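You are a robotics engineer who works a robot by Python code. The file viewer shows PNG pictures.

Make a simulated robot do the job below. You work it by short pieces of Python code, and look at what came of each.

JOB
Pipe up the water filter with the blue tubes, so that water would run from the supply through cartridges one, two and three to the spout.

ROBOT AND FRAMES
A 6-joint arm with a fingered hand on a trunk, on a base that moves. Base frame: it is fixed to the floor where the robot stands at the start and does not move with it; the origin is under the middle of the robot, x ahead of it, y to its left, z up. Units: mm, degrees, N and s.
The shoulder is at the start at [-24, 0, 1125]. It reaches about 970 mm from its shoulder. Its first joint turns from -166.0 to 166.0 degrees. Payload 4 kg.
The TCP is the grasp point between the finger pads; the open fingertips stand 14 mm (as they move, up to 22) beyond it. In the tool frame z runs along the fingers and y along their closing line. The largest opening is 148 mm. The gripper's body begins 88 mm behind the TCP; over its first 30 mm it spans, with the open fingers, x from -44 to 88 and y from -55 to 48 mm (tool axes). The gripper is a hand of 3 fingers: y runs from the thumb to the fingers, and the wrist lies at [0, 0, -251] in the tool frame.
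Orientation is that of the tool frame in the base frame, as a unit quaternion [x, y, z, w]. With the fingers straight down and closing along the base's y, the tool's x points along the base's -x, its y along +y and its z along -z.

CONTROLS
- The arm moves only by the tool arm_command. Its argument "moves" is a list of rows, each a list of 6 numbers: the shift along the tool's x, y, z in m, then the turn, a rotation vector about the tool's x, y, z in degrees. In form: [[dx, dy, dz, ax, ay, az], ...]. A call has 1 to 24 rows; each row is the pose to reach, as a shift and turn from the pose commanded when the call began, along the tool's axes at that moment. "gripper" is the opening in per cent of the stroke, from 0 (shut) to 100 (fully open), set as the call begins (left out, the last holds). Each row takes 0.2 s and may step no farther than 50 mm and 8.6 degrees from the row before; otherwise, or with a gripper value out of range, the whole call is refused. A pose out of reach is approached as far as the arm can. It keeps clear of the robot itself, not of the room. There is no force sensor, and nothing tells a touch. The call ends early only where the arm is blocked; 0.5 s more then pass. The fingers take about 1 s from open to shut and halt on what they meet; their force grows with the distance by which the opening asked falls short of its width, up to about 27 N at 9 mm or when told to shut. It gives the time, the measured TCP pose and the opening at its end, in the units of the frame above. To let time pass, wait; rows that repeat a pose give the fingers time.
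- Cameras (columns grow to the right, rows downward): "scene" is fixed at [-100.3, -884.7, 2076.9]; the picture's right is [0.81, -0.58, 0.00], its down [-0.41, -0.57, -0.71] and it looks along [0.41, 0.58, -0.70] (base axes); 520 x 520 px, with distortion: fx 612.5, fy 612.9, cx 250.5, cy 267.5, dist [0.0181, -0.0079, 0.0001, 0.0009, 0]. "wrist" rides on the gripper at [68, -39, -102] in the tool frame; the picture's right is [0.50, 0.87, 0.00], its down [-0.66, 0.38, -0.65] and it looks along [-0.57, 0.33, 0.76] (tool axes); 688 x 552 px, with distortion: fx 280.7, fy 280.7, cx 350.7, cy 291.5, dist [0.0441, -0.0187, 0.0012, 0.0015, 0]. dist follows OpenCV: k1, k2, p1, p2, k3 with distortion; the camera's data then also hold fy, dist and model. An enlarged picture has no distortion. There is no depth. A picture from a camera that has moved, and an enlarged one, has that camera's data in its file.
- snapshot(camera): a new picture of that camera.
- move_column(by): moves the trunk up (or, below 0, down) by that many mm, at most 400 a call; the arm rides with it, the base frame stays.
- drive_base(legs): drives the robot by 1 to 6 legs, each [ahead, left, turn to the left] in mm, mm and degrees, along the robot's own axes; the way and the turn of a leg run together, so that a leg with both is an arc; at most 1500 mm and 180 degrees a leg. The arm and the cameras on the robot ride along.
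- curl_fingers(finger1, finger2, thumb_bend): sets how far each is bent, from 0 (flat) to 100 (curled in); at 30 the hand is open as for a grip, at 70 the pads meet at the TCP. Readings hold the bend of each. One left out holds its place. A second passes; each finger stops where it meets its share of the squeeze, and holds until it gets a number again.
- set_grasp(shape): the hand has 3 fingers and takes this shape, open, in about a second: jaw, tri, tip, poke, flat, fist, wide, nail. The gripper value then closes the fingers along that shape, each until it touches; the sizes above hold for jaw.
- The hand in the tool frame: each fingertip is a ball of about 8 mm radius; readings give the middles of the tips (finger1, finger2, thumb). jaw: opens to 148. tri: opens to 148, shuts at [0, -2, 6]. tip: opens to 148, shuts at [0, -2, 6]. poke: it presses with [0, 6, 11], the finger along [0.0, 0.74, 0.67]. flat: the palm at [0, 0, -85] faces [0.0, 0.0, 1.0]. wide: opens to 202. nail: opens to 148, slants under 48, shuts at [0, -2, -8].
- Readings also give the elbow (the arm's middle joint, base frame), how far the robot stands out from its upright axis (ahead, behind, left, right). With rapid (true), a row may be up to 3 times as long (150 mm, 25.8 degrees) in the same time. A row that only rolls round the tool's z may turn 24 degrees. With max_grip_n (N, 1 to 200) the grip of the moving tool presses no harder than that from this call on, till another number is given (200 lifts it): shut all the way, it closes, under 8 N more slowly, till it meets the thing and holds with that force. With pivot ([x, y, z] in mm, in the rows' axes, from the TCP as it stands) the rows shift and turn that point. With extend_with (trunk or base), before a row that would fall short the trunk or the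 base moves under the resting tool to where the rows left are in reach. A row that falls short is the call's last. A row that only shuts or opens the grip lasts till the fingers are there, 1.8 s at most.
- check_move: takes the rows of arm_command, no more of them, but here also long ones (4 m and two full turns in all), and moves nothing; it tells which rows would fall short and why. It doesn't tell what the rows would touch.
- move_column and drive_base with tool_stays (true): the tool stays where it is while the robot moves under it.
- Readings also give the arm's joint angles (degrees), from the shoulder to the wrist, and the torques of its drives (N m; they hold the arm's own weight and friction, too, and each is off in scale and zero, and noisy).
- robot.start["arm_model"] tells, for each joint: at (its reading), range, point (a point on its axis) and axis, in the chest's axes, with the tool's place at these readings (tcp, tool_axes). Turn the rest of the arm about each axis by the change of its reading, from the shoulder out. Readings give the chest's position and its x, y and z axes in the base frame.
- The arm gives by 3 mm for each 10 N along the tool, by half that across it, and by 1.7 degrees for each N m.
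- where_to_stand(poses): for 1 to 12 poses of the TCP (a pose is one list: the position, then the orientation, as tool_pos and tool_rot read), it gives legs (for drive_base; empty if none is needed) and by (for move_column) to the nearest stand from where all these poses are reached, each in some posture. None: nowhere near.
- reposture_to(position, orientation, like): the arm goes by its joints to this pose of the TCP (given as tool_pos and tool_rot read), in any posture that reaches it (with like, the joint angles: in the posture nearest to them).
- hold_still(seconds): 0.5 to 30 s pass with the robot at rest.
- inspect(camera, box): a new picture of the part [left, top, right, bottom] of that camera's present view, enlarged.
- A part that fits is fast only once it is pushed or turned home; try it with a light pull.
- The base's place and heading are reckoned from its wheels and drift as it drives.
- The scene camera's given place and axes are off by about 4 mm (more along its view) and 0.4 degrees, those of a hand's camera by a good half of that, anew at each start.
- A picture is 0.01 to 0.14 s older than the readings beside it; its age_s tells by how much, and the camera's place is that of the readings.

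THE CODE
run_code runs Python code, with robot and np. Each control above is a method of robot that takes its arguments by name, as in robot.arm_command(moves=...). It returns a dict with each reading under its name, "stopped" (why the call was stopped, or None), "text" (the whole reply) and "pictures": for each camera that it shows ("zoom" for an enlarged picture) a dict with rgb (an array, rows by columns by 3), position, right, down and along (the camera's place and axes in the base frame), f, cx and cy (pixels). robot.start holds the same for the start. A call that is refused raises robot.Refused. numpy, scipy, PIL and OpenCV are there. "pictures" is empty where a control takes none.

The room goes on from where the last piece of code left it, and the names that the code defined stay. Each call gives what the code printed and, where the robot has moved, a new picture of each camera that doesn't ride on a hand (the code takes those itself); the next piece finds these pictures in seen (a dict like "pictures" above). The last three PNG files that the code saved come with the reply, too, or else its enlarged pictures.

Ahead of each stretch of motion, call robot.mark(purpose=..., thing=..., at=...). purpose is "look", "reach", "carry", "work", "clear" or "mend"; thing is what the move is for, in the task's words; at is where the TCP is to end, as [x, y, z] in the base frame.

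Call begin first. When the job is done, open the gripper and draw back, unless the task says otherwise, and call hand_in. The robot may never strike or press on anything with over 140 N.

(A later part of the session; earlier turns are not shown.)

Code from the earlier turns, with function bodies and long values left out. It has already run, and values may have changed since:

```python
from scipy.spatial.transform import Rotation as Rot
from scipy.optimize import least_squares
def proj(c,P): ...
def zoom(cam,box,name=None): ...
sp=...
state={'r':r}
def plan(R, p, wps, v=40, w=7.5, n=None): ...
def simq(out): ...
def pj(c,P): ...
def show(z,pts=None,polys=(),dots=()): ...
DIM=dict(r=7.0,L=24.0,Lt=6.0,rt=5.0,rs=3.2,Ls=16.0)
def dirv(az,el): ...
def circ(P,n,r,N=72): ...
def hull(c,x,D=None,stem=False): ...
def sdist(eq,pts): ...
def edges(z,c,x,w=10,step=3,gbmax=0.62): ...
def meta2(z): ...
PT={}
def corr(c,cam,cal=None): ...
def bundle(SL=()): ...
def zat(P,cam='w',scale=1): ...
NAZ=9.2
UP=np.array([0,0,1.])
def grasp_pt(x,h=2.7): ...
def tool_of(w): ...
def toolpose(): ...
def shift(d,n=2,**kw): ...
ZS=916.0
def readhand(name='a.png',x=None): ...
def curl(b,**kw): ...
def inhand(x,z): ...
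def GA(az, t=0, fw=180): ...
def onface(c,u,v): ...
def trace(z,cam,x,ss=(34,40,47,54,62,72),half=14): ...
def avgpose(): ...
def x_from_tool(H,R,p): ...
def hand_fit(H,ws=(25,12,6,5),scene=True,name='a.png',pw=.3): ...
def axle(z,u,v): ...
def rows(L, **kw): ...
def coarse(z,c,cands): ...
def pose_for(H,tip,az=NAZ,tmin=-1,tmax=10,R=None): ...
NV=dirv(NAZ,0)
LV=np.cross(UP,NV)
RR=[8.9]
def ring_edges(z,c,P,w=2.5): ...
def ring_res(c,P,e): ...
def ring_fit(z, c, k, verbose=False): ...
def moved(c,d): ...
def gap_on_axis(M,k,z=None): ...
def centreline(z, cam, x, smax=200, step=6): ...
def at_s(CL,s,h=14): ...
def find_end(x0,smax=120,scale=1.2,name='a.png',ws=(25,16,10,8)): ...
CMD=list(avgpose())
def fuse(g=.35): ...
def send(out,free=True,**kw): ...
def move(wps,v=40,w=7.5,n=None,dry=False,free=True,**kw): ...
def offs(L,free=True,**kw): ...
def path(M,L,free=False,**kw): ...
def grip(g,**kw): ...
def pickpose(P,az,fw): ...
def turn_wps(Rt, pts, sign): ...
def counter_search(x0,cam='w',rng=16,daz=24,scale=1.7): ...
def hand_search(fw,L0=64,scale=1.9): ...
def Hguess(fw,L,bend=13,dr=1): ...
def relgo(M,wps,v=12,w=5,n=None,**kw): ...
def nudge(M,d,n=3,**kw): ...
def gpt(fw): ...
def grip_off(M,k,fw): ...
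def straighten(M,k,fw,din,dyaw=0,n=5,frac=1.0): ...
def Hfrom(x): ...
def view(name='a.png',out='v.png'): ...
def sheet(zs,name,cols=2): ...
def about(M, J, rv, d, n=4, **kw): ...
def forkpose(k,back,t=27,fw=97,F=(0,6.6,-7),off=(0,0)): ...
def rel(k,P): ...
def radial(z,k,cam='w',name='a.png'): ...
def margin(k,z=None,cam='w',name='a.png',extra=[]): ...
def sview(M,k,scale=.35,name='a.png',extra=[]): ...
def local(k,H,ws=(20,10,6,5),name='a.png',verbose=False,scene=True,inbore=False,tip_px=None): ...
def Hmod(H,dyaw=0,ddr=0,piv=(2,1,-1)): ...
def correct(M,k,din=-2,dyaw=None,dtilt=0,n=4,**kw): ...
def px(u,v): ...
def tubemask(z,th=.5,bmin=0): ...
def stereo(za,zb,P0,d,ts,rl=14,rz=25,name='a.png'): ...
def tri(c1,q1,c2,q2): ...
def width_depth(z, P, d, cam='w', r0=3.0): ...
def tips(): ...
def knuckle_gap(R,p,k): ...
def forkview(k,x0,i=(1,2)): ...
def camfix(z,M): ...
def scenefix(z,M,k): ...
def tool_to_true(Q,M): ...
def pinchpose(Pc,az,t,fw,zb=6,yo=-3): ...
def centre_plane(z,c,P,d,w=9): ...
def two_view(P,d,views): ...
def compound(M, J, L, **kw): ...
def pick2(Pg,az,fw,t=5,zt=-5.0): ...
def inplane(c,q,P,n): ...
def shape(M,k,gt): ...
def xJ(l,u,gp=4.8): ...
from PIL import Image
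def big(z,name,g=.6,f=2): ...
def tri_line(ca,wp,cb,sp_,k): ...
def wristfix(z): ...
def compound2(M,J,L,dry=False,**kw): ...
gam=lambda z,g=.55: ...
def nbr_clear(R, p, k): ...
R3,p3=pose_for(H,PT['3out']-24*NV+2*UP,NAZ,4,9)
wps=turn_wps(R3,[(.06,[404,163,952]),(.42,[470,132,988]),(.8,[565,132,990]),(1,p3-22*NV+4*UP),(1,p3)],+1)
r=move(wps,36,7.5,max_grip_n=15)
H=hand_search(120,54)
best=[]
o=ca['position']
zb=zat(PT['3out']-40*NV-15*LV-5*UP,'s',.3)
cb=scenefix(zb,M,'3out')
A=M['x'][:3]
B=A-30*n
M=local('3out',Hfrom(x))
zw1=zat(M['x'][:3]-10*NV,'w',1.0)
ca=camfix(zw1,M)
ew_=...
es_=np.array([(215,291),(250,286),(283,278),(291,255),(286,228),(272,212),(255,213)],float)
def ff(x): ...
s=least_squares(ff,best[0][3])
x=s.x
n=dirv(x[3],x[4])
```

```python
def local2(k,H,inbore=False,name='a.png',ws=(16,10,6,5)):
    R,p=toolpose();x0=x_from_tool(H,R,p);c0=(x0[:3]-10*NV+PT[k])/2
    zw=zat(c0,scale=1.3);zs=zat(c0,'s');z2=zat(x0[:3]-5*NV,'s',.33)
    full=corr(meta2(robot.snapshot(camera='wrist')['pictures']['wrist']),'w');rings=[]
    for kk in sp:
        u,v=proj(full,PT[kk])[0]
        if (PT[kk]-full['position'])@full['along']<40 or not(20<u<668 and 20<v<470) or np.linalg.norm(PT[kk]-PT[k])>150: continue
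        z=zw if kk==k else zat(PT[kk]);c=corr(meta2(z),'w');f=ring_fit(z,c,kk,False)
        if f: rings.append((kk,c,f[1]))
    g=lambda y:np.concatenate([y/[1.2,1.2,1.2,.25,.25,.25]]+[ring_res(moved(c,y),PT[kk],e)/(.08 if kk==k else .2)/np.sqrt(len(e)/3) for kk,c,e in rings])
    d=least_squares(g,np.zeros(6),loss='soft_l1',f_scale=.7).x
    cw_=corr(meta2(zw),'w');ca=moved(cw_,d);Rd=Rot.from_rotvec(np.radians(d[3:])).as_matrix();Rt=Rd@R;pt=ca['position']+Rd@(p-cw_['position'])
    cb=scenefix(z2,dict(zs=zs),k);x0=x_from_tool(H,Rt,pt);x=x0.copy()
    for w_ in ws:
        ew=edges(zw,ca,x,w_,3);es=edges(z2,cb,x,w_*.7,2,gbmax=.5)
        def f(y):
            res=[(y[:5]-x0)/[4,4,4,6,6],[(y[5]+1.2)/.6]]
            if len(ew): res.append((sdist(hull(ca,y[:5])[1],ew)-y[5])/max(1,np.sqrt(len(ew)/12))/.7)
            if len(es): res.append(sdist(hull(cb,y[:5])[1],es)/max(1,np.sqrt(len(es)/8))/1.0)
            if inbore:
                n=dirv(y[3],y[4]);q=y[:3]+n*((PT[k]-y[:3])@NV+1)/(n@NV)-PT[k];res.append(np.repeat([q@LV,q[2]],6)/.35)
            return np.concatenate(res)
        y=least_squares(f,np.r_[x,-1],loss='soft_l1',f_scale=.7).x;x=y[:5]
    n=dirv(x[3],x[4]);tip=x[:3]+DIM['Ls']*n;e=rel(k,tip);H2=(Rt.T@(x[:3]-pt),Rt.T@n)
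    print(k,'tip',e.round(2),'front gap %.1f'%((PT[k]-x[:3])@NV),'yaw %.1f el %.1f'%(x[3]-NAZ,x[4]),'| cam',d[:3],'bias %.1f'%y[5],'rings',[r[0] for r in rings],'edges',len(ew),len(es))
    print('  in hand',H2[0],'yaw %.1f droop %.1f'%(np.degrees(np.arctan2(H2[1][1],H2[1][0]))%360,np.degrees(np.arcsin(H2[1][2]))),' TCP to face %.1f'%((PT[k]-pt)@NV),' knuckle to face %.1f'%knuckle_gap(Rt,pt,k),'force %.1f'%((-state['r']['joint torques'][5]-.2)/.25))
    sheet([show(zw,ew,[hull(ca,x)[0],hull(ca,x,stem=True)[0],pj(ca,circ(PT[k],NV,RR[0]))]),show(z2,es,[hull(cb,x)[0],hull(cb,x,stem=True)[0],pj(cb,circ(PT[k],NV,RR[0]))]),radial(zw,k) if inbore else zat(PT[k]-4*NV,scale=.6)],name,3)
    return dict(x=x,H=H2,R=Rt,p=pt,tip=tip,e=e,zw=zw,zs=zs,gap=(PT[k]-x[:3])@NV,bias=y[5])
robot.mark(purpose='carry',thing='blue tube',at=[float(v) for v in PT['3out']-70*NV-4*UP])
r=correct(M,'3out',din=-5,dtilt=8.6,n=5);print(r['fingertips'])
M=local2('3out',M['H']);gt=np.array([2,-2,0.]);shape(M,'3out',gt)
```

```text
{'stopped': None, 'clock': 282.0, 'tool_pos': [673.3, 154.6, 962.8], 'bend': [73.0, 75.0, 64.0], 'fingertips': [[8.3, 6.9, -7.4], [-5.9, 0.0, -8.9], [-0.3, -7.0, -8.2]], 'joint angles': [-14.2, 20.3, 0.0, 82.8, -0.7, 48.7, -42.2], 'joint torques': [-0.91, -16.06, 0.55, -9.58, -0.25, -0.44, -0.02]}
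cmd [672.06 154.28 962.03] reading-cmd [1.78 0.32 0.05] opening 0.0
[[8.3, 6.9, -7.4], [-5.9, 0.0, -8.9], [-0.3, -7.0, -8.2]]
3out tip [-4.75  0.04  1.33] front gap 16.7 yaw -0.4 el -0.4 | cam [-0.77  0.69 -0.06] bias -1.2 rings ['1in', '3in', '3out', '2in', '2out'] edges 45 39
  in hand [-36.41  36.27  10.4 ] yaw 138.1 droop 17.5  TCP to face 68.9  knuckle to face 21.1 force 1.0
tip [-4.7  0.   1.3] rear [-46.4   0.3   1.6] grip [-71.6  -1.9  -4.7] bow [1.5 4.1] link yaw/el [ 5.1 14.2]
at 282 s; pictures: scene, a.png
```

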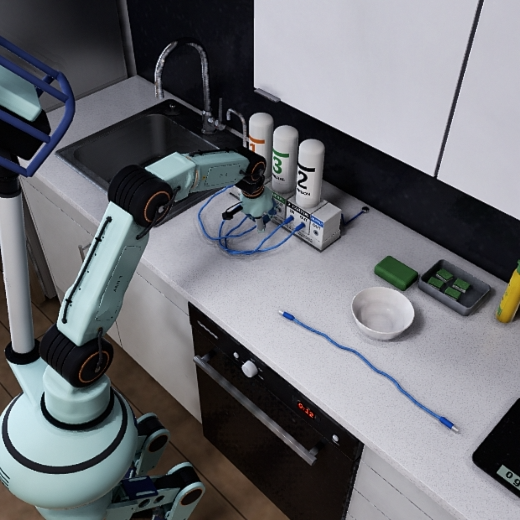

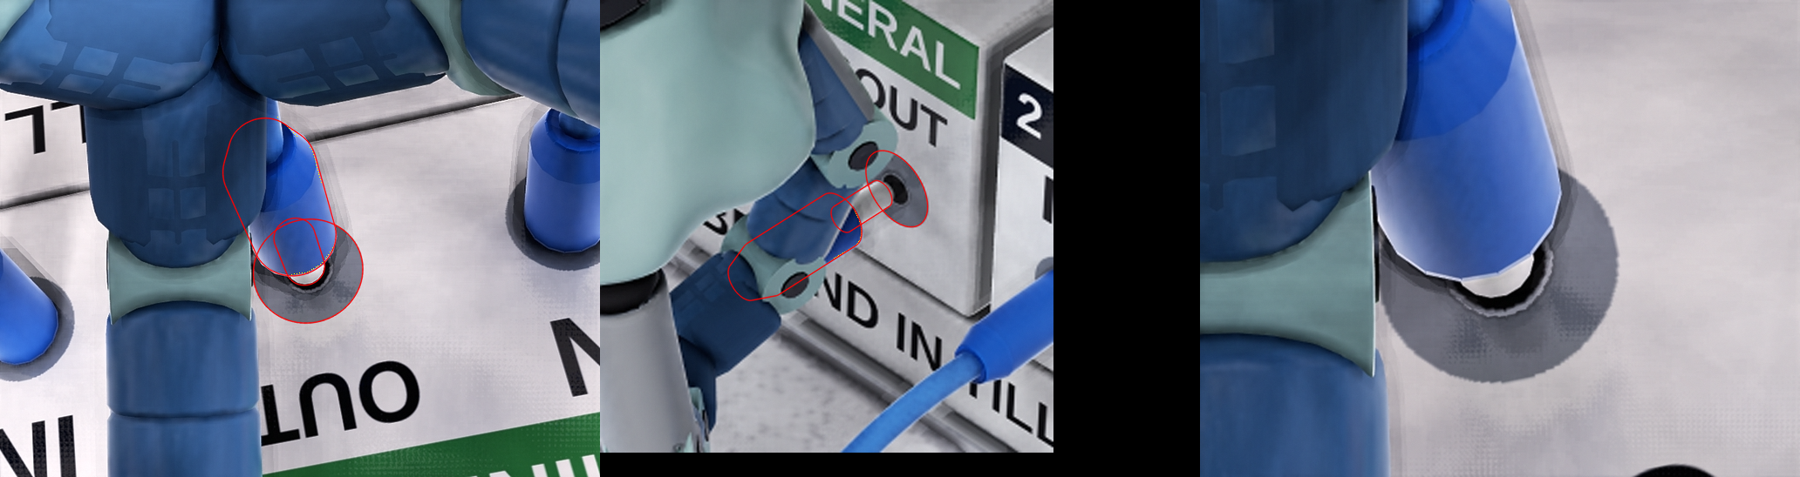

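```python
robot.mark(purpose='work',thing='blue tube',at=[float(v) for v in CMD[1]+12*NV-1.3*UP])
r=path(M,[(1.5,0,-1.3),(4,0,-1.3),(6.5,0,-1.3),(9,0,-1.5),(11.5,0,-1.7)]);print(r['fingertips'])
M=local2('3out',M['H'],inbore=True);shape(M,'3out',gt)
```

```text
{'stopped': None, 'clock': 283.5, 'tool_pos': [682.8, 155.3, 960.9], 'bend': [73.0, 75.0, 64.0], 'fingertips': [[8.3, 6.9, -7.4], [-5.9, 0.0, -8.9], [-0.3, -7.0, -8.2]], 'joint angles': [-14.0, 21.9, 0.0, 80.4, -0.4, 49.6, -42.4], 'joint torques': [-0.53, -17.34, 0.44, -11.48, -0.13, -1.65, -0.03]}
cmd [683.41 156.11 960.33] reading-cmd [-0.66 -0.97  0.22] opening 0.0
[[8.3, 6.9, -7.4], [-5.9, 0.0, -8.9], [-0.3, -7.0, -8.2]]
3out tip [2.66 0.04 0.07] front gap 9.3 yaw 1.9 el -0.9 | cam [-0.04  0.96 -0.85] bias -1.0 rings ['1in', '3in', '3out', '2in', '2out'] edges 47 25
  in hand [-35.13  35.87   8.91] yaw 135.6 droop 17.9  TCP to face 59.9  knuckle to face 11.9 force 5.8
3out view angle 23.7 tan 0.44
tip [2.7 0.  0.1] rear [-39.   -1.3   0.7] grip [-62.6  -2.7  -6.8] bow [0.4 5. ] link yaw/el [ 3.4 17.7]
at 283 s; pictures: scene, a.png
```

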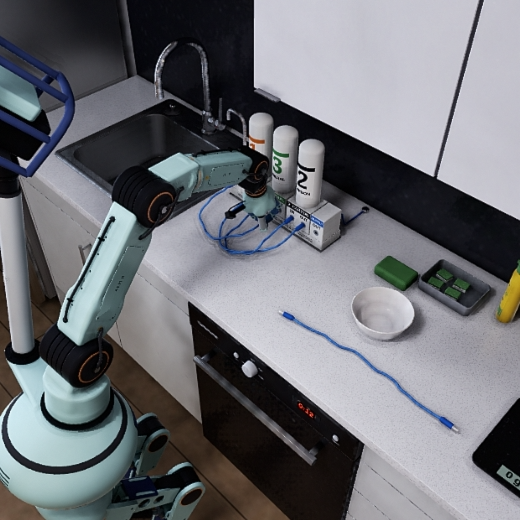

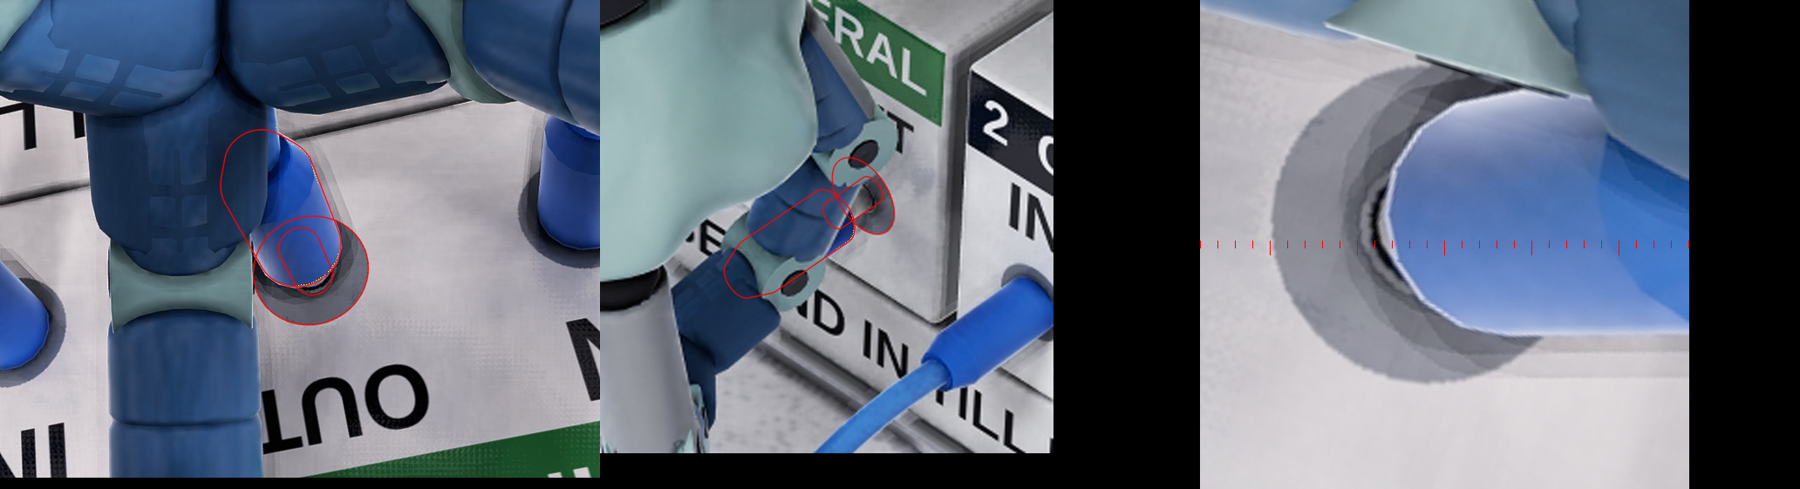

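```python
r=path(M,[(1,1.0,-.9),(3.2,1.3,-1.3),(5.5,1.3,-1.5)]);print(r['fingertips'])
M=local2('3out',M['H'],inbore=True);shape(M,'3out',gt)
```

```text
{'stopped': None, 'clock': 284.4, 'tool_pos': [686.4, 156.1, 959.8], 'bend': [73.0, 75.0, 64.0], 'fingertips': [[8.3, 6.9, -7.4], [-5.9, 0.0, -8.9], [-0.3, -7.0, -8.2]], 'joint angles': [-14.1, 22.7, 0.0, 79.0, -0.4, 50.1, -42.4], 'joint torques': [-0.23, -17.69, 0.32, -12.1, -0.28, -2.32, -0.03]}
cmd [688.63 158.28 958.83] reading-cmd [-2.08 -1.47  0.38] opening 0.0
[[8.3, 6.9, -7.4], [-5.9, 0.0, -8.9], [-0.3, -7.0, -8.2]]
3out tip [ 6.67  0.09 -0.04] front gap 5.3 yaw 1.0 el -2.1 | cam [0.67 0.1  0.34] bias -1.0 rings ['1in', '3in', '3out', '2in', '2out'] edges 45 25
  in hand [-34.84  34.77   8.45] yaw 136.6 droop 19.3  TCP to face 54.8  knuckle to face 7.0 force 8.5
3out view angle 23.8 tan 0.44
tip [ 6.7  0.1 -0. ] rear [-35.   -0.6   1.5] grip [-57.5  -1.9  -6.9] bow [0.5 6. ] link yaw/el [ 3.1 20.5]
at 284 s; pictures: scene, a.png
```

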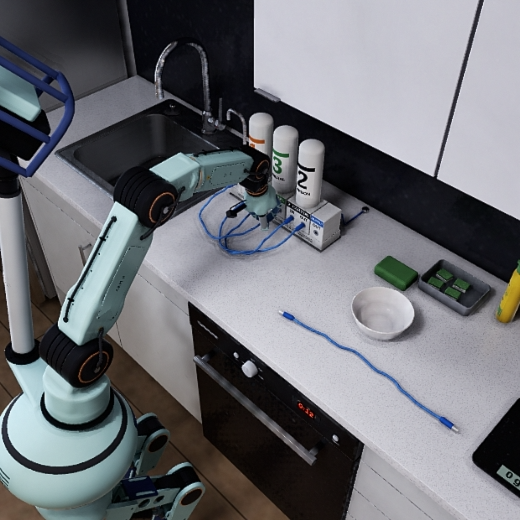

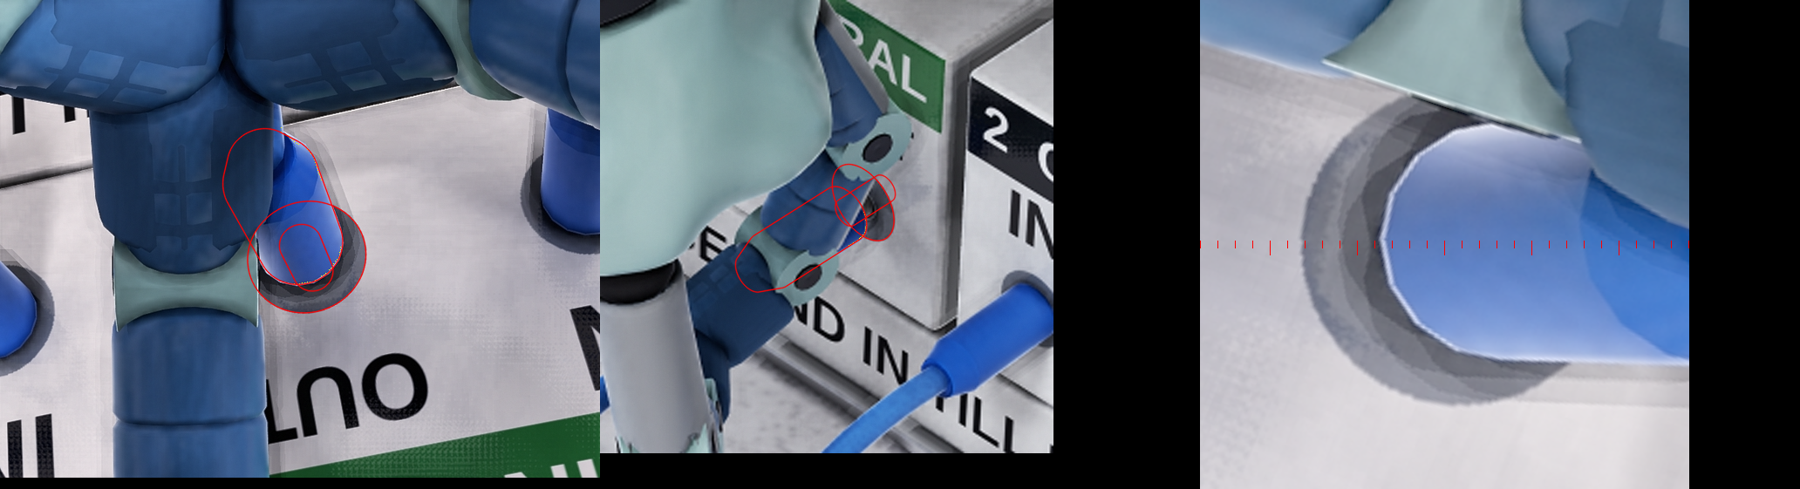

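```python
J=M['x'][:3]-29.7*dirv(M['x'][3],M['x'][4])
robot.mark(purpose='work',thing='blue tube',at=[float(v) for v in CMD[1]+9.5*NV-2.5*UP])
r=compound2(M,J,[(1.5,.3,-1.4,1,0,0),(4,.5,-2.2,2,0,0),(7,.5,-2.4,2,0,0),(9.5,.5,-2.4,2,0,0)]);print(r['fingertips'])
M=local2('3out',M['H'],inbore=True);shape(M,'3out',gt)
```

```text
{'stopped': None, 'clock': 285.7, 'tool_pos': [695.9, 159.4, 956.1], 'bend': [73.0, 76.0, 64.0], 'fingertips': [[7.6, 5.2, -7.4], [-5.9, 0.0, -8.9], [-0.3, -7.0, -8.2]], 'joint angles': [-14.3, 23.0, 0.0, 79.5, -0.7, 47.3, -42.1], 'joint torques': [-0.23, -17.43, 0.27, -14.61, -0.39, -3.42, -0.04]}
cmd [698.2  160.33 955.75] reading-cmd [-2.06 -0.87  0.59] opening 0.0
[[7.6, 5.2, -7.4], [-5.9, 0.0, -8.9], [-0.3, -7.0, -8.2]]
3out tip [15.05  0.3   0.64] front gap -3.1 yaw 0.5 el 2.5 | cam [-0.95  1.59 -0.61] bias -0.2 rings ['1in', '3in', '2in', '2out'] edges 35 17
  in hand [-36.56  34.     7.14] yaw 136.9 droop 16.5  TCP to face 46.5  knuckle to face 0.5 force 12.9
3out view angle 23.1 tan 0.43
tip [15.1  0.3  0.6] rear [-26.6  -0.1  -1.2] grip [-49.1   0.3 -10.3] bow [-0.4  5.2] link yaw/el [-0.9 22. ]
at 286 s; pictures: scene, a.png
```

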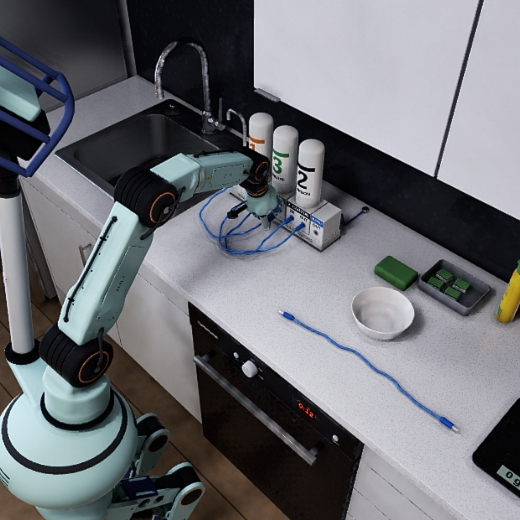

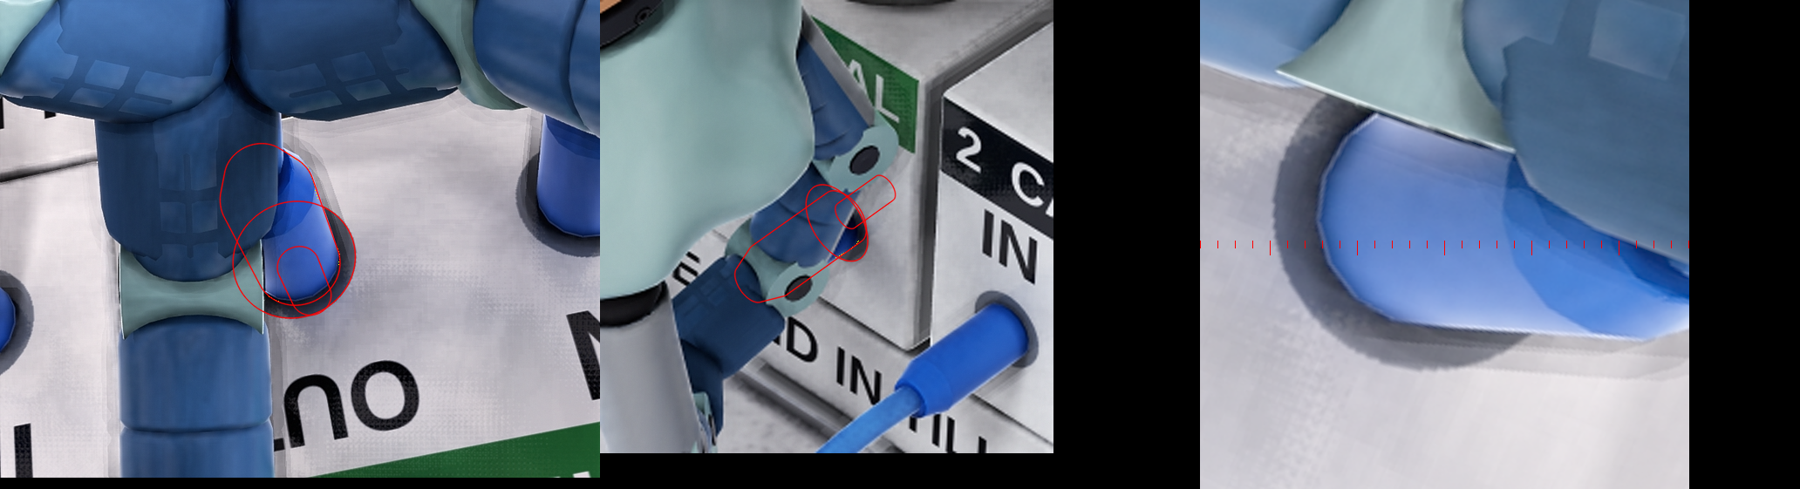

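```python
robot.mark(purpose='work',thing='blue tube',at=[float(v) for v in CMD[1]-14*NV+3*UP])
r=path(M,[(-5,0,.5),(-10,0,2),(-14,0,3.5)]);print(r['fingertips'],r['joint torques'])
zz=zat(PT['3out']-4*NV,'w',.7)
sheet([radial(zz,'3out'),zat(PT['3out']-20*NV,'w',1.6),zat(PT['3out']-20*NV,'s',.4)],'a.png',3)
zD=zoom('scene',[260,285,480,450]);Image.fromarray(zD['rgb']).save('b.png')
```

```text
{'stopped': None, 'clock': 286.7, 'tool_pos': [688.3, 157.6, 960.1], 'bend': [73.0, 75.0, 65.0], 'fingertips': [[8.1, 7.4, -7.8], [-5.9, 0.4, -9.1], [-0.1, -5.7, -6.9]], 'joint angles': [-14.3, 21.2, 0.0, 82.1, -0.8, 46.2, -42.0], 'joint torques': [-2.04, -15.41, 0.09, -5.87, 0.24, 2.1, -0.02]}
cmd [684.38 158.1  959.25] reading-cmd [ 3.62 -0.13  0.83] opening 0.0
[[8.1, 7.4, -7.8], [-5.9, 0.4, -9.1], [-0.1, -5.7, -6.9]] [-2.04, -15.41, 0.09, -5.87, 0.24, 2.1, -0.02]
3out view angle 22.8 tan 0.42
at 287 s; pictures: scene, a.png, b.png
```

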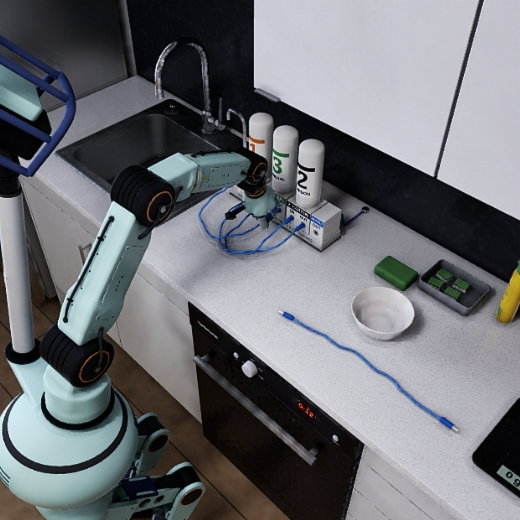

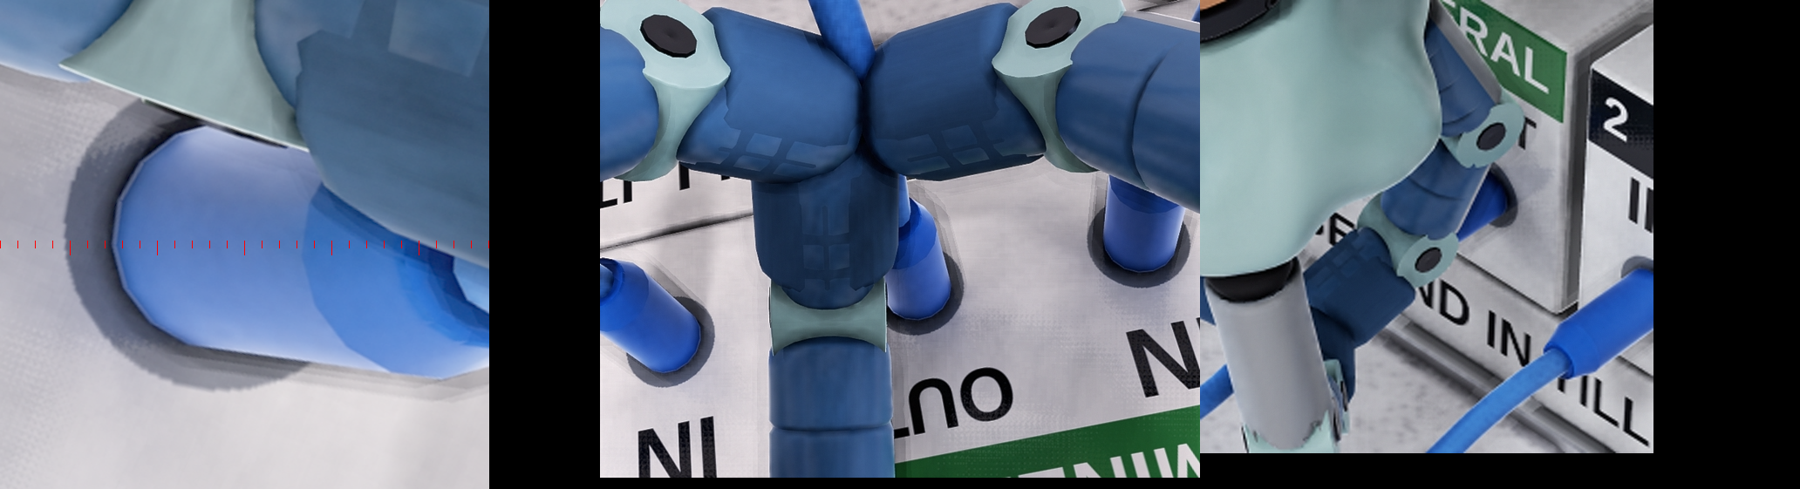

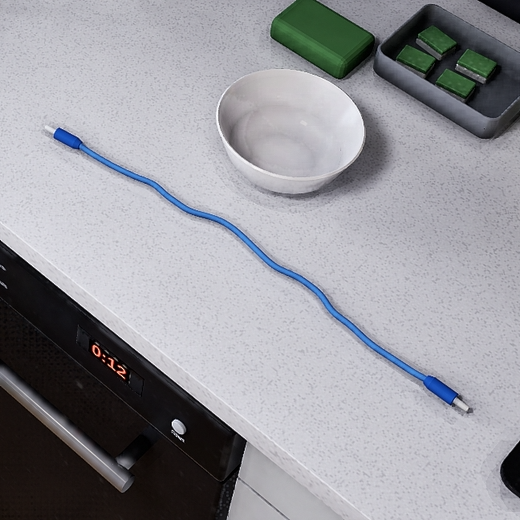

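```python
xD,CLD,z=find_end([542.8,-116.3,ZS,108.4,0],smax=130,scale=.7,name='a.png')
for s in (45,50,55,60,70): print(s,at_s(CLD,s,10))
Pg,azg=at_s(CLD,55,12);Pg[2]=914.5
Rk,pk=pick2(Pg,azg,120,t=5,zt=-4.9);print(pk)
R0,p0=CMD[0].copy(),CMD[1].copy()
pre=[(R0,p0+4.5*NV),(R0,p0+4*NV+2*UP),(R0,p0+1*NV+10*UP)]
wps=turn_wps(Rk,[(.02,p0-14*NV+26*UP),(.3,[630,90,995]),(.85,[575,-120,975]),(1,pk+[0,0,24])],+1)
out=pre+plan(*pre[-1],wps,42,7.8);Q=simq(out);print(len(out),Q.min(0).round(0),Q.max(0).round(0),min(knuckle_gap(a,b,'3out') for a,b in out))
```

```text
sleeve [ 542.28 -116.25  916.    108.61    0.01] [(171, 0.44, 0.32)]
45 (array([ 555.27, -159.22,  915.37]), np.float64(104.42339835341546))
50 (array([ 556.58, -164.02,  915.09]), np.float64(107.04913516368012))
55 (array([ 558.08, -168.78,  914.8 ]), np.float64(108.29802752914388))
60 (array([ 559.69, -173.5 ,  914.48]), np.float64(109.2787126190812))
70 (array([ 563.17, -182.84,  913.81]), np.float64(111.67887014655217))
[ 561.79 -167.11  909.62]
16 [ -14.   13.    0.   82.   -1.   47. -164.    0.] [ 22.  22.   0.  88.  13.  70. -42.   0.] 7.399181327736898
at 287 s; pictures: a.png
```

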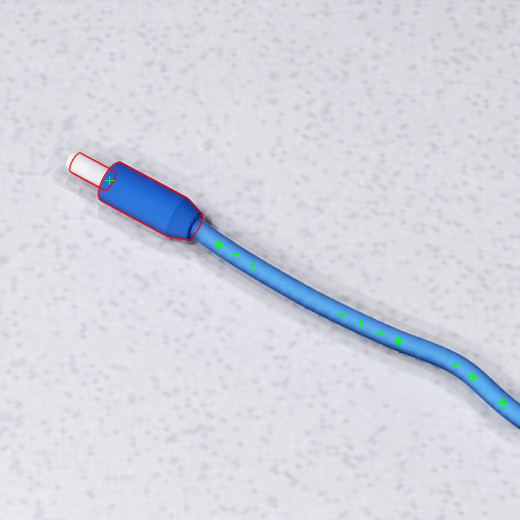

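```python
robot.mark(purpose='clear',thing='blue tube',at=[float(v) for v in p0-14*NV+26*UP])
r=send(out[:4],True,gripper=15)
robot.mark(purpose='reach',thing='blue tube',at=[float(v) for v in pk])
r=send(out[4:],True)
xw,im=counter_search(xD,'w',rng=6,daz=6)
za=zat(pk,'w',2.2);CLw=centreline(za,'w',xw,100)
print(at_s(CLw,55,12),at_s(CLD,55,12))
sheet([im,show(za,None,[],pj(corr(meta2(za),'w'),CLw[1])),zoom('scene',[180,165,330,315])],'a.png',3)
```

```text
{'stopped': None, 'clock': 288.0, 'tool_pos': [674.3, 156.0, 982.4], 'bend': [70.0, 69.0, 57.0], 'fingertips': [[17.3, 9.9, -8.1], [-17.3, 10.1, -8.4], [0.1, -19.3, -8.2]], 'joint angles': [-14.5, 18.4, 0.0, 83.0, -0.4, 48.4, -43.1], 'joint torques': [-0.53, -15.82, 0.2, -9.86, -0.02, -0.34, -0.1]}
cmd [673.85 156.6  982.51] reading-cmd [ 0.31 -0.27 -1.16] opening 22.6
{'stopped': None, 'clock': 290.8, 'tool_pos': [565.4, -168.2, 933.9], 'bend': [70.0, 70.0, 57.0], 'fingertips': [[17.3, 9.9, -8.1], [-15.8, 8.6, -8.0], [0.1, -19.3, -8.2]], 'joint angles': [22.1, 19.9, 0.0, 87.2, 8.7, 66.1, -164.0], 'joint torques': [1.23, -16.12, 0.37, -8.38, -0.28, -0.08, 0.01]}
cmd [ 563.   -167.45  933.67] reading-cmd [ 3.44 -0.96  0.14] opening 22.9
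sleeve [ 543.45 -116.38  916.    109.88    0.61] [(134, 1.52, 0.08)]
(array([ 558.09, -168.23,  914.81]), np.float64(113.38608332002798)) (array([ 558.13, -168.76,  914.79]), np.float64(108.18026043091533))
at 291 s; pictures: scene, a.png
```

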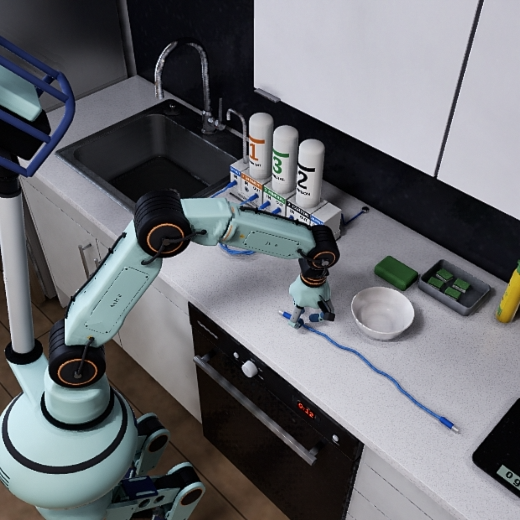

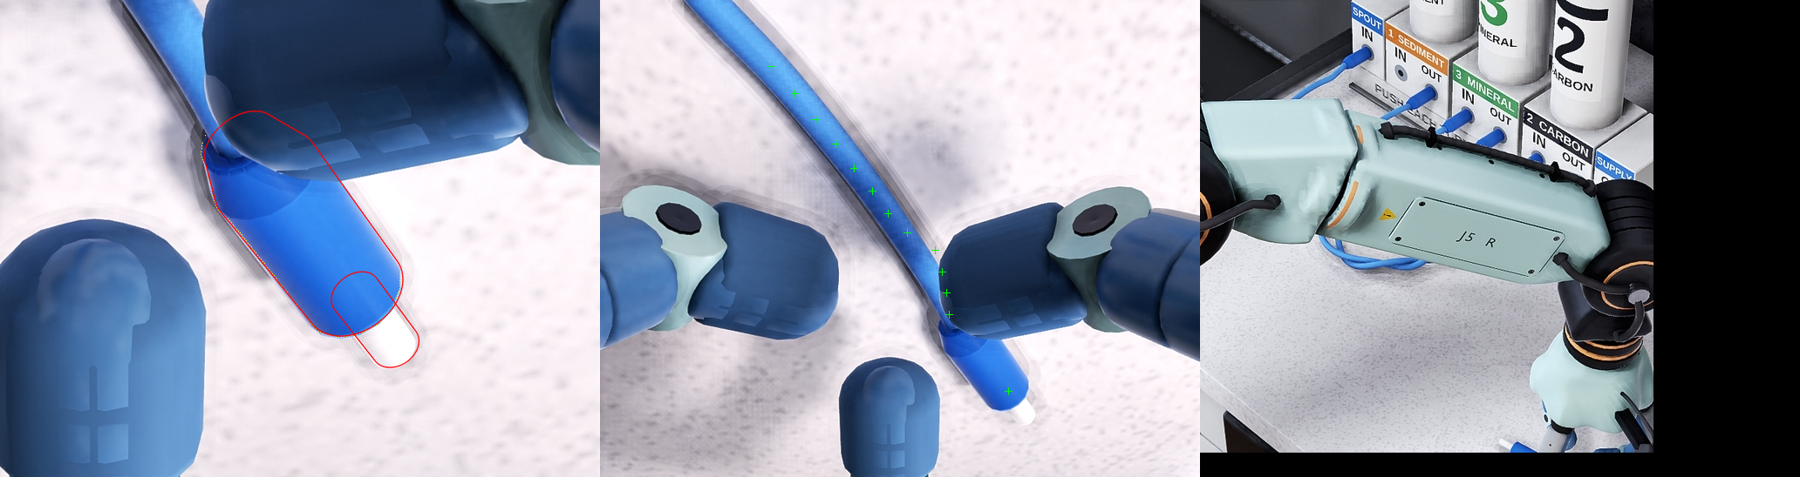

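```python
print([(at_s(CLw,s,3)[0]-at_s(CLD,s,3)[0]).round(1) for s in (64,70,80,90)])
dl=np.mean([at_s(CLw,s,3)[0]-at_s(CLD,s,3)[0] for s in (66,72,80)],0);lt=dirv(108+90,0);dl=(dl@lt)*lt;print(dl)
print(fuse(.7))
Pg=at_s(CLD,55,12)[0]+.5*dl+.5*np.array([1.1,0,0])*0+0;Pg[2]=914.5
Rk,pk=pick2(Pg,108.3,120,t=5,zt=-4.9);print(pk)
r=move([(Rk,pk+[0,0,8]),(Rk,pk)],v=14,free=False)
robot.mark(purpose='carry',thing='blue tube',at=[float(v) for v in PT['1in']-87*NV])
r=offs([[0,0,0]]*4,False,gripper=0,max_grip_n=5);print(r['fingertips'])
r=offs([[0,1,6],[-1,4,14],[-2,9,22]],True);print(r['fingertips'])
H=hand_search(120,55);xf,H,vs=hand_fit(H)
```

```text
[array([1.3, 1.4, 0. ]), array([1.5, 1.5, 0. ]), array([ 1.3,  1.4, -0. ]), array([1.1, 1.4, 0. ])]
[ 1.7   0.55 -0.  ]
[ 2.24 -0.62  0.09]
[ 562.64 -166.83  909.62]
{'stopped': None, 'clock': 291.8, 'tool_pos': [559.6, -166.8, 910.7], 'bend': [70.0, 70.0, 57.0], 'fingertips': [[17.3, 9.9, -8.1], [-15.8, 8.6, -8.0], [0.1, -19.3, -8.2]], 'joint angles': [21.9, 20.6, 0.0, 90.2, 8.9, 62.3, -163.9], 'joint torques': [0.91, -15.65, 0.16, -7.33, -0.22, 0.1, 0.06]}
cmd [ 562.64 -166.83  909.62] reading-cmd [-3.58  0.84  1.4 ] opening 22.8
{'stopped': None, 'clock': 293.1, 'tool_pos': [559.6, -166.1, 911.3], 'bend': [72.0, 73.0, 63.0], 'fingertips': [[11.0, 6.3, -6.4], [-8.0, 4.9, -6.2], [0.3, -8.6, -9.0]], 'joint angles': [21.9, 20.5, 0.0, 90.2, 8.8, 62.4, -163.9], 'joint torques': [1.41, -14.97, 0.34, -7.34, -0.07, -0.3, -0.02]}
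cmd [ 562.64 -166.83  909.62] reading-cmd [-3.71  1.22  1.93] opening 1.8
[[11.0, 6.3, -6.4], [-8.0, 4.9, -6.2], [0.3, -8.6, -9.0]]
{'stopped': None, 'clock': 294.4, 'tool_pos': [559.5, -158.3, 931.6], 'bend': [72.0, 74.0, 63.0], 'fingertips': [[11.0, 6.3, -6.4], [-7.7, 3.7, -6.6], [0.3, -8.6, -9.0]], 'joint angles': [21.2, 18.6, 0.0, 89.6, 8.6, 64.8, -162.7], 'joint torques': [1.29, -15.6, 0.25, -8.85, -0.1, 0.08, 0.0]}
cmd [ 560.12 -157.61  931.61] reading-cmd [-1.49  0.62 -0.01] opening 0.8
[[11.0, 6.3, -6.4], [-7.7, 3.7, -6.6], [0.3, -8.6, -9.0]]
coarse 0.23
sleeve [ 537.59 -107.85  933.22  112.03   -0.74] [(171, 0.93, -0.01)]
in hand: front [-21.67  48.01   2.89] tip [-26.9   58.74   4.06] yaw 115.98178052655169 droop 5.629033849586821
at 294 s; pictures: scene, a.png
```

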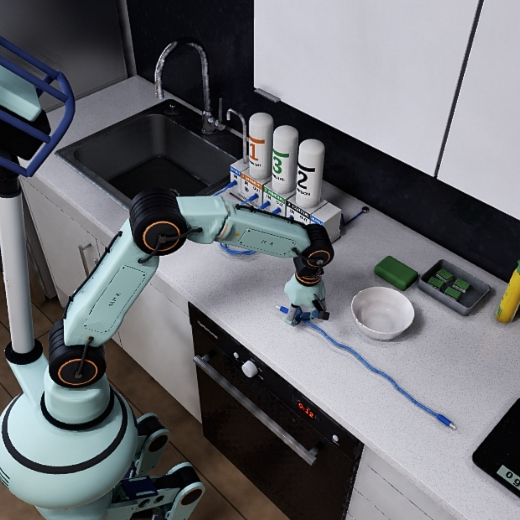

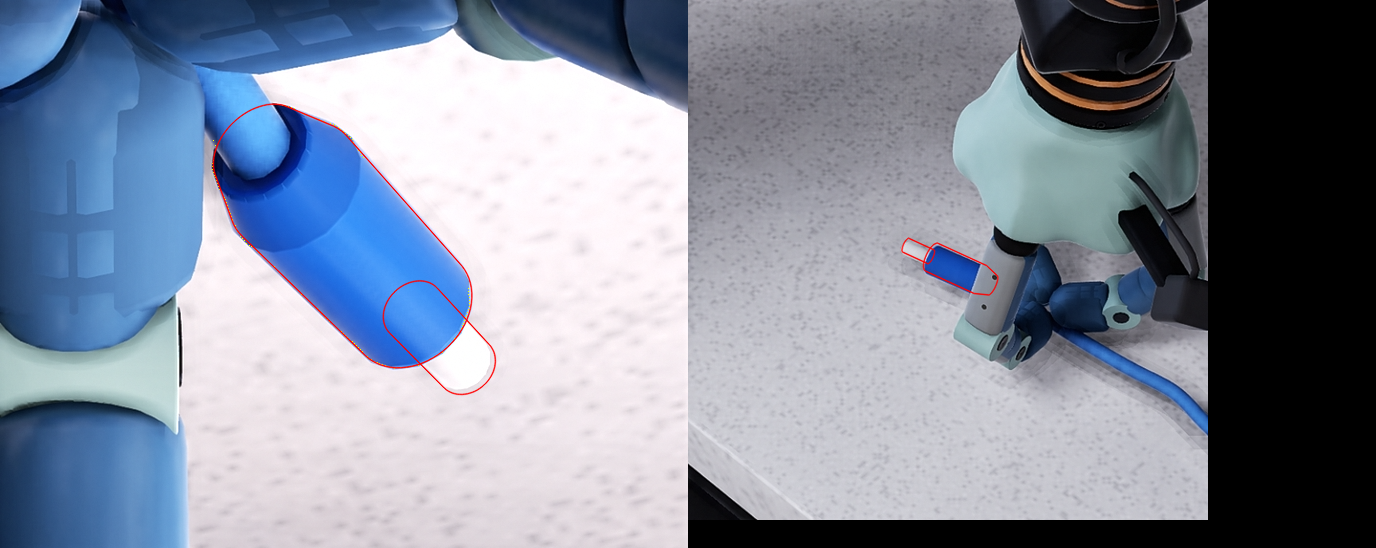

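```python
Hx=Hmod(H,-6,-1)
R3,p3=pose_for(Hx,PT['1in']-22*NV+1*UP,NAZ,2,6)
print(rel('1in',p3),nbr_clear(R3,p3+36*NV,'1in'),knuckle_gap(R3,p3+38*NV,'1in'))
wps=turn_wps(R3,[(.03,[558,-118,962]),(.2,[598,60,994]),(.55,[612,212,995]),(.92,[614,276,984]),(1,p3-6*NV+3*UP),(1,p3)],-1)
out=move(wps,40,7.5,dry=True)
r=move(wps,40,7.5,max_grip_n=15);print(r['fingertips'])
H=hand_search(120,53);M=local2('1in',H);gt=np.array([2.5,0,-2.]);shape(M,'1in',gt)
sheet([zat(M['p']+10*NV,'w',1.8),zat(M['p']+10*NV,'s',.4),zoom('scene',[160,165,320,325])],'b.png',3)
```

```text
[-86.93  -1.53  -1.31] {'spout': np.float64(9.6), '1out': np.float64(8.6)} -1.1573651870460466
20 rows; q min [ -29.   13.    0.   62.   -7.   66. -161.    0.] max [20. 32.  0. 91.  9. 72.  1.  0.] end [-29.  32.   0.  62.  -7.  72.   1.   0.]
every row is in reach
fingertips at the last pose, as now bent (base frame): [[633.0, 296.0, 973.0], [639.0, 279.0, 973.0], [625.0, 280.0, 973.0]]
{'stopped': None, 'clock': 299.1, 'tool_pos': [632.2, 284.5, 965.7], 'bend': [73.0, 75.0, 64.0], 'fingertips': [[9.5, 5.3, -7.4], [-7.2, 0.3, -8.3], [0.6, -6.3, -9.4]], 'joint angles': [-29.1, 31.1, 0.0, 63.2, -7.3, 71.4, 1.5], 'joint torques': [-1.73, -18.6, 0.21, -9.65, -0.07, -0.06, -0.06]}
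cmd [633.36 284.42 964.58] reading-cmd [-2.34 -0.09  2.  ] opening 0.0
[[9.5, 5.3, -7.4], [-7.2, 0.3, -8.3], [0.6, -6.3, -9.4]]
coarse 0.23
1in tip [-33.19 -24.32  30.37] front gap 42.1 yaw -29.8 el 30.7 | cam [ 0.75  0.6  -1.46] bias -1.1 rings ['1in', '1out', '3out'] edges 33 0
  in hand [-33.78  39.41 -20.85] yaw 138.4 droop -26.5  TCP to face 88.8  knuckle to face 38.9 force -0.6
tip [-33.2 -24.3  30.4] rear [-64.3  -6.5   9.1] grip [-89.8   1.5   1.3] bow [ 3.6 -5.3] link yaw/el [-17.5  17. ]
at 299 s; pictures: scene, a.png, b.png
```

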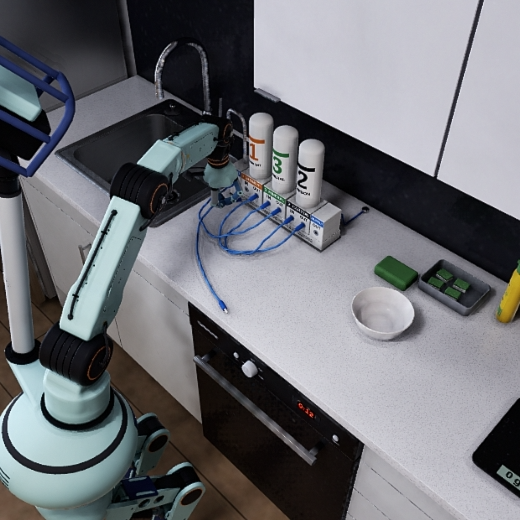

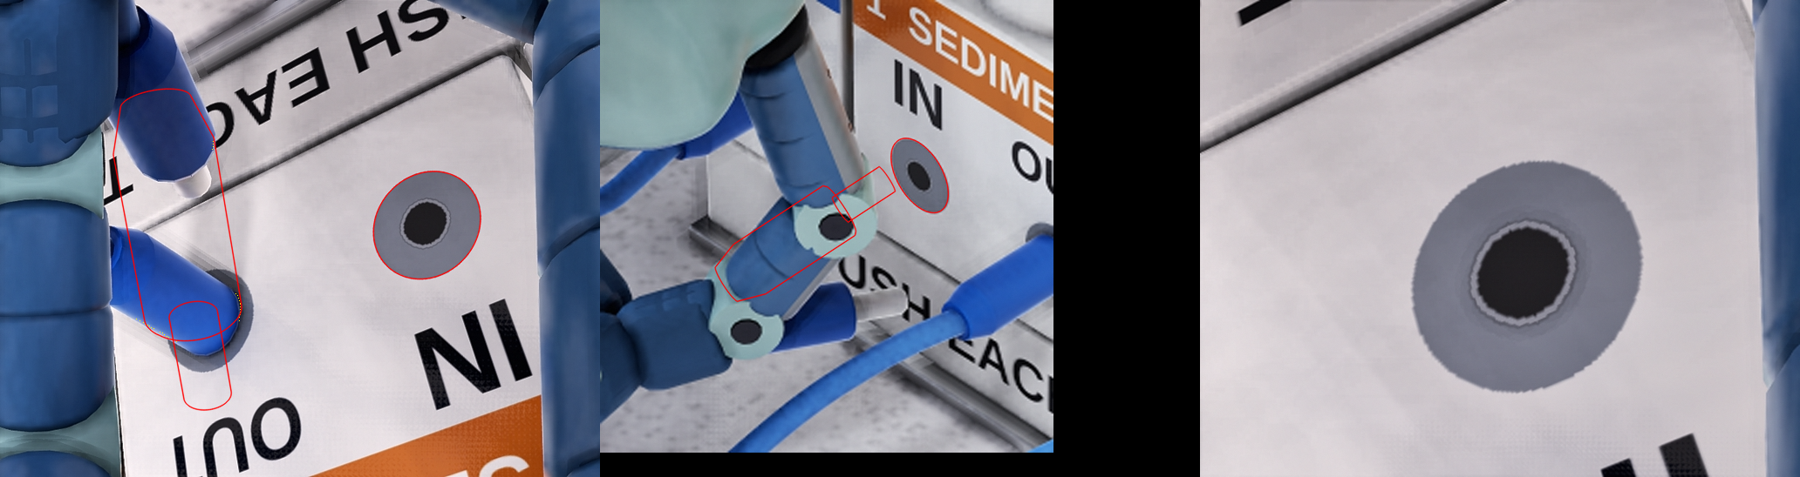

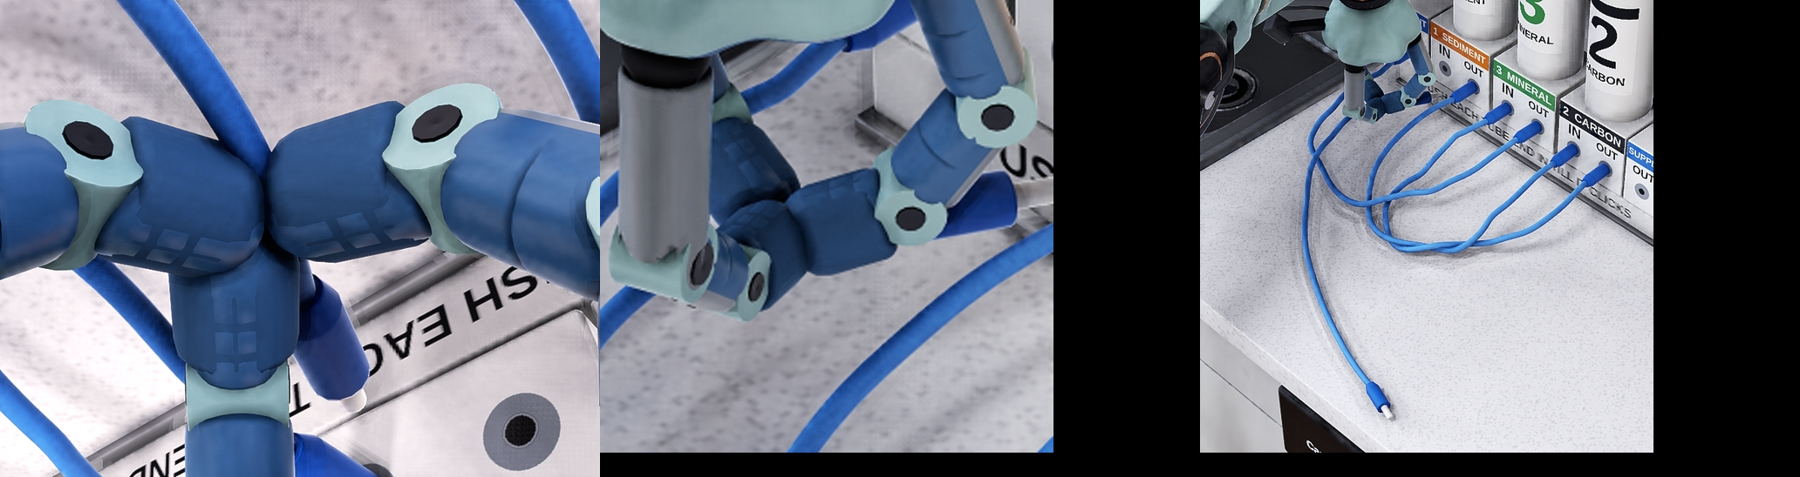

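```python
def search2(k,M,yaws=range(125,146,3),drs=range(10,32,3),Ls=(50,52.5,55)):
    R,p=M['R'],M['p'];c0=p+R@(45*dirv(136,15));zw=zat(c0,'w',1.4);zb=zat(c0,'s',.33);ca=camfix(zw,M);cb=scenefix(zb,M,k);best=[]
    for y in yaws:
        for dr in drs:
            for kink in (4,9,14):
                for L_ in Ls:
                    J=np.array([2,-2,0.])+(L_-27)*dirv(y-4,dr-kink);n=dirv(y,dr);x=x_from_tool((J+29.7*n,n),R,p);sc=0
                    for z,c,w_,st in ((zw,ca,4,5),(zb,cb,4,4)):
                        e=edges(z,c,x,w_,st,gbmax=.55);sc+=np.exp(-sdist(hull(c,x)[1],e)**2/8).sum() if len(e) else 0
                    best.append((sc,y,dr,kink,L_,J+29.7*n,n))
    best.sort(key=lambda t:-t[0]);print([tuple(round(float(v),1) for v in b[:5]) for b in best[:4]]);return best[0][5],best[0][6]
H=search2('1in',M,Ls=(51,53.5));M=local2('1in',H,ws=(10,6,5));gt=np.array([2,-2,0.]);shape(M,'1in',gt)
```

```text
[(32.3, 134.0, 10.0, 4.0, 53.5), (30.5, 134.0, 13.0, 9.0, 53.5), (29.3, 134.0, 16.0, 14.0, 53.5), (28.8, 134.0, 13.0, 14.0, 51.0)]
1in tip [-29.91 -23.56  -5.25] front gap 41.0 yaw -21.7 el -6.2 | cam [ 0.75  0.6  -1.46] bias -0.3 rings ['1in', '1out', '3out'] edges 56 92
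  in hand [-33.4   38.2    7.34] yaw 131.9 droop 10.7  TCP to face 88.8  knuckle to face 38.9 force -0.6
tip [-29.9 -23.6  -5.2] rear [-68.4  -8.3  -0.7] grip [-91.3   0.4  -0.8] bow [0.3 1.7] link yaw/el [-20.7   0.2]
at 299 s; pictures: a.png
```

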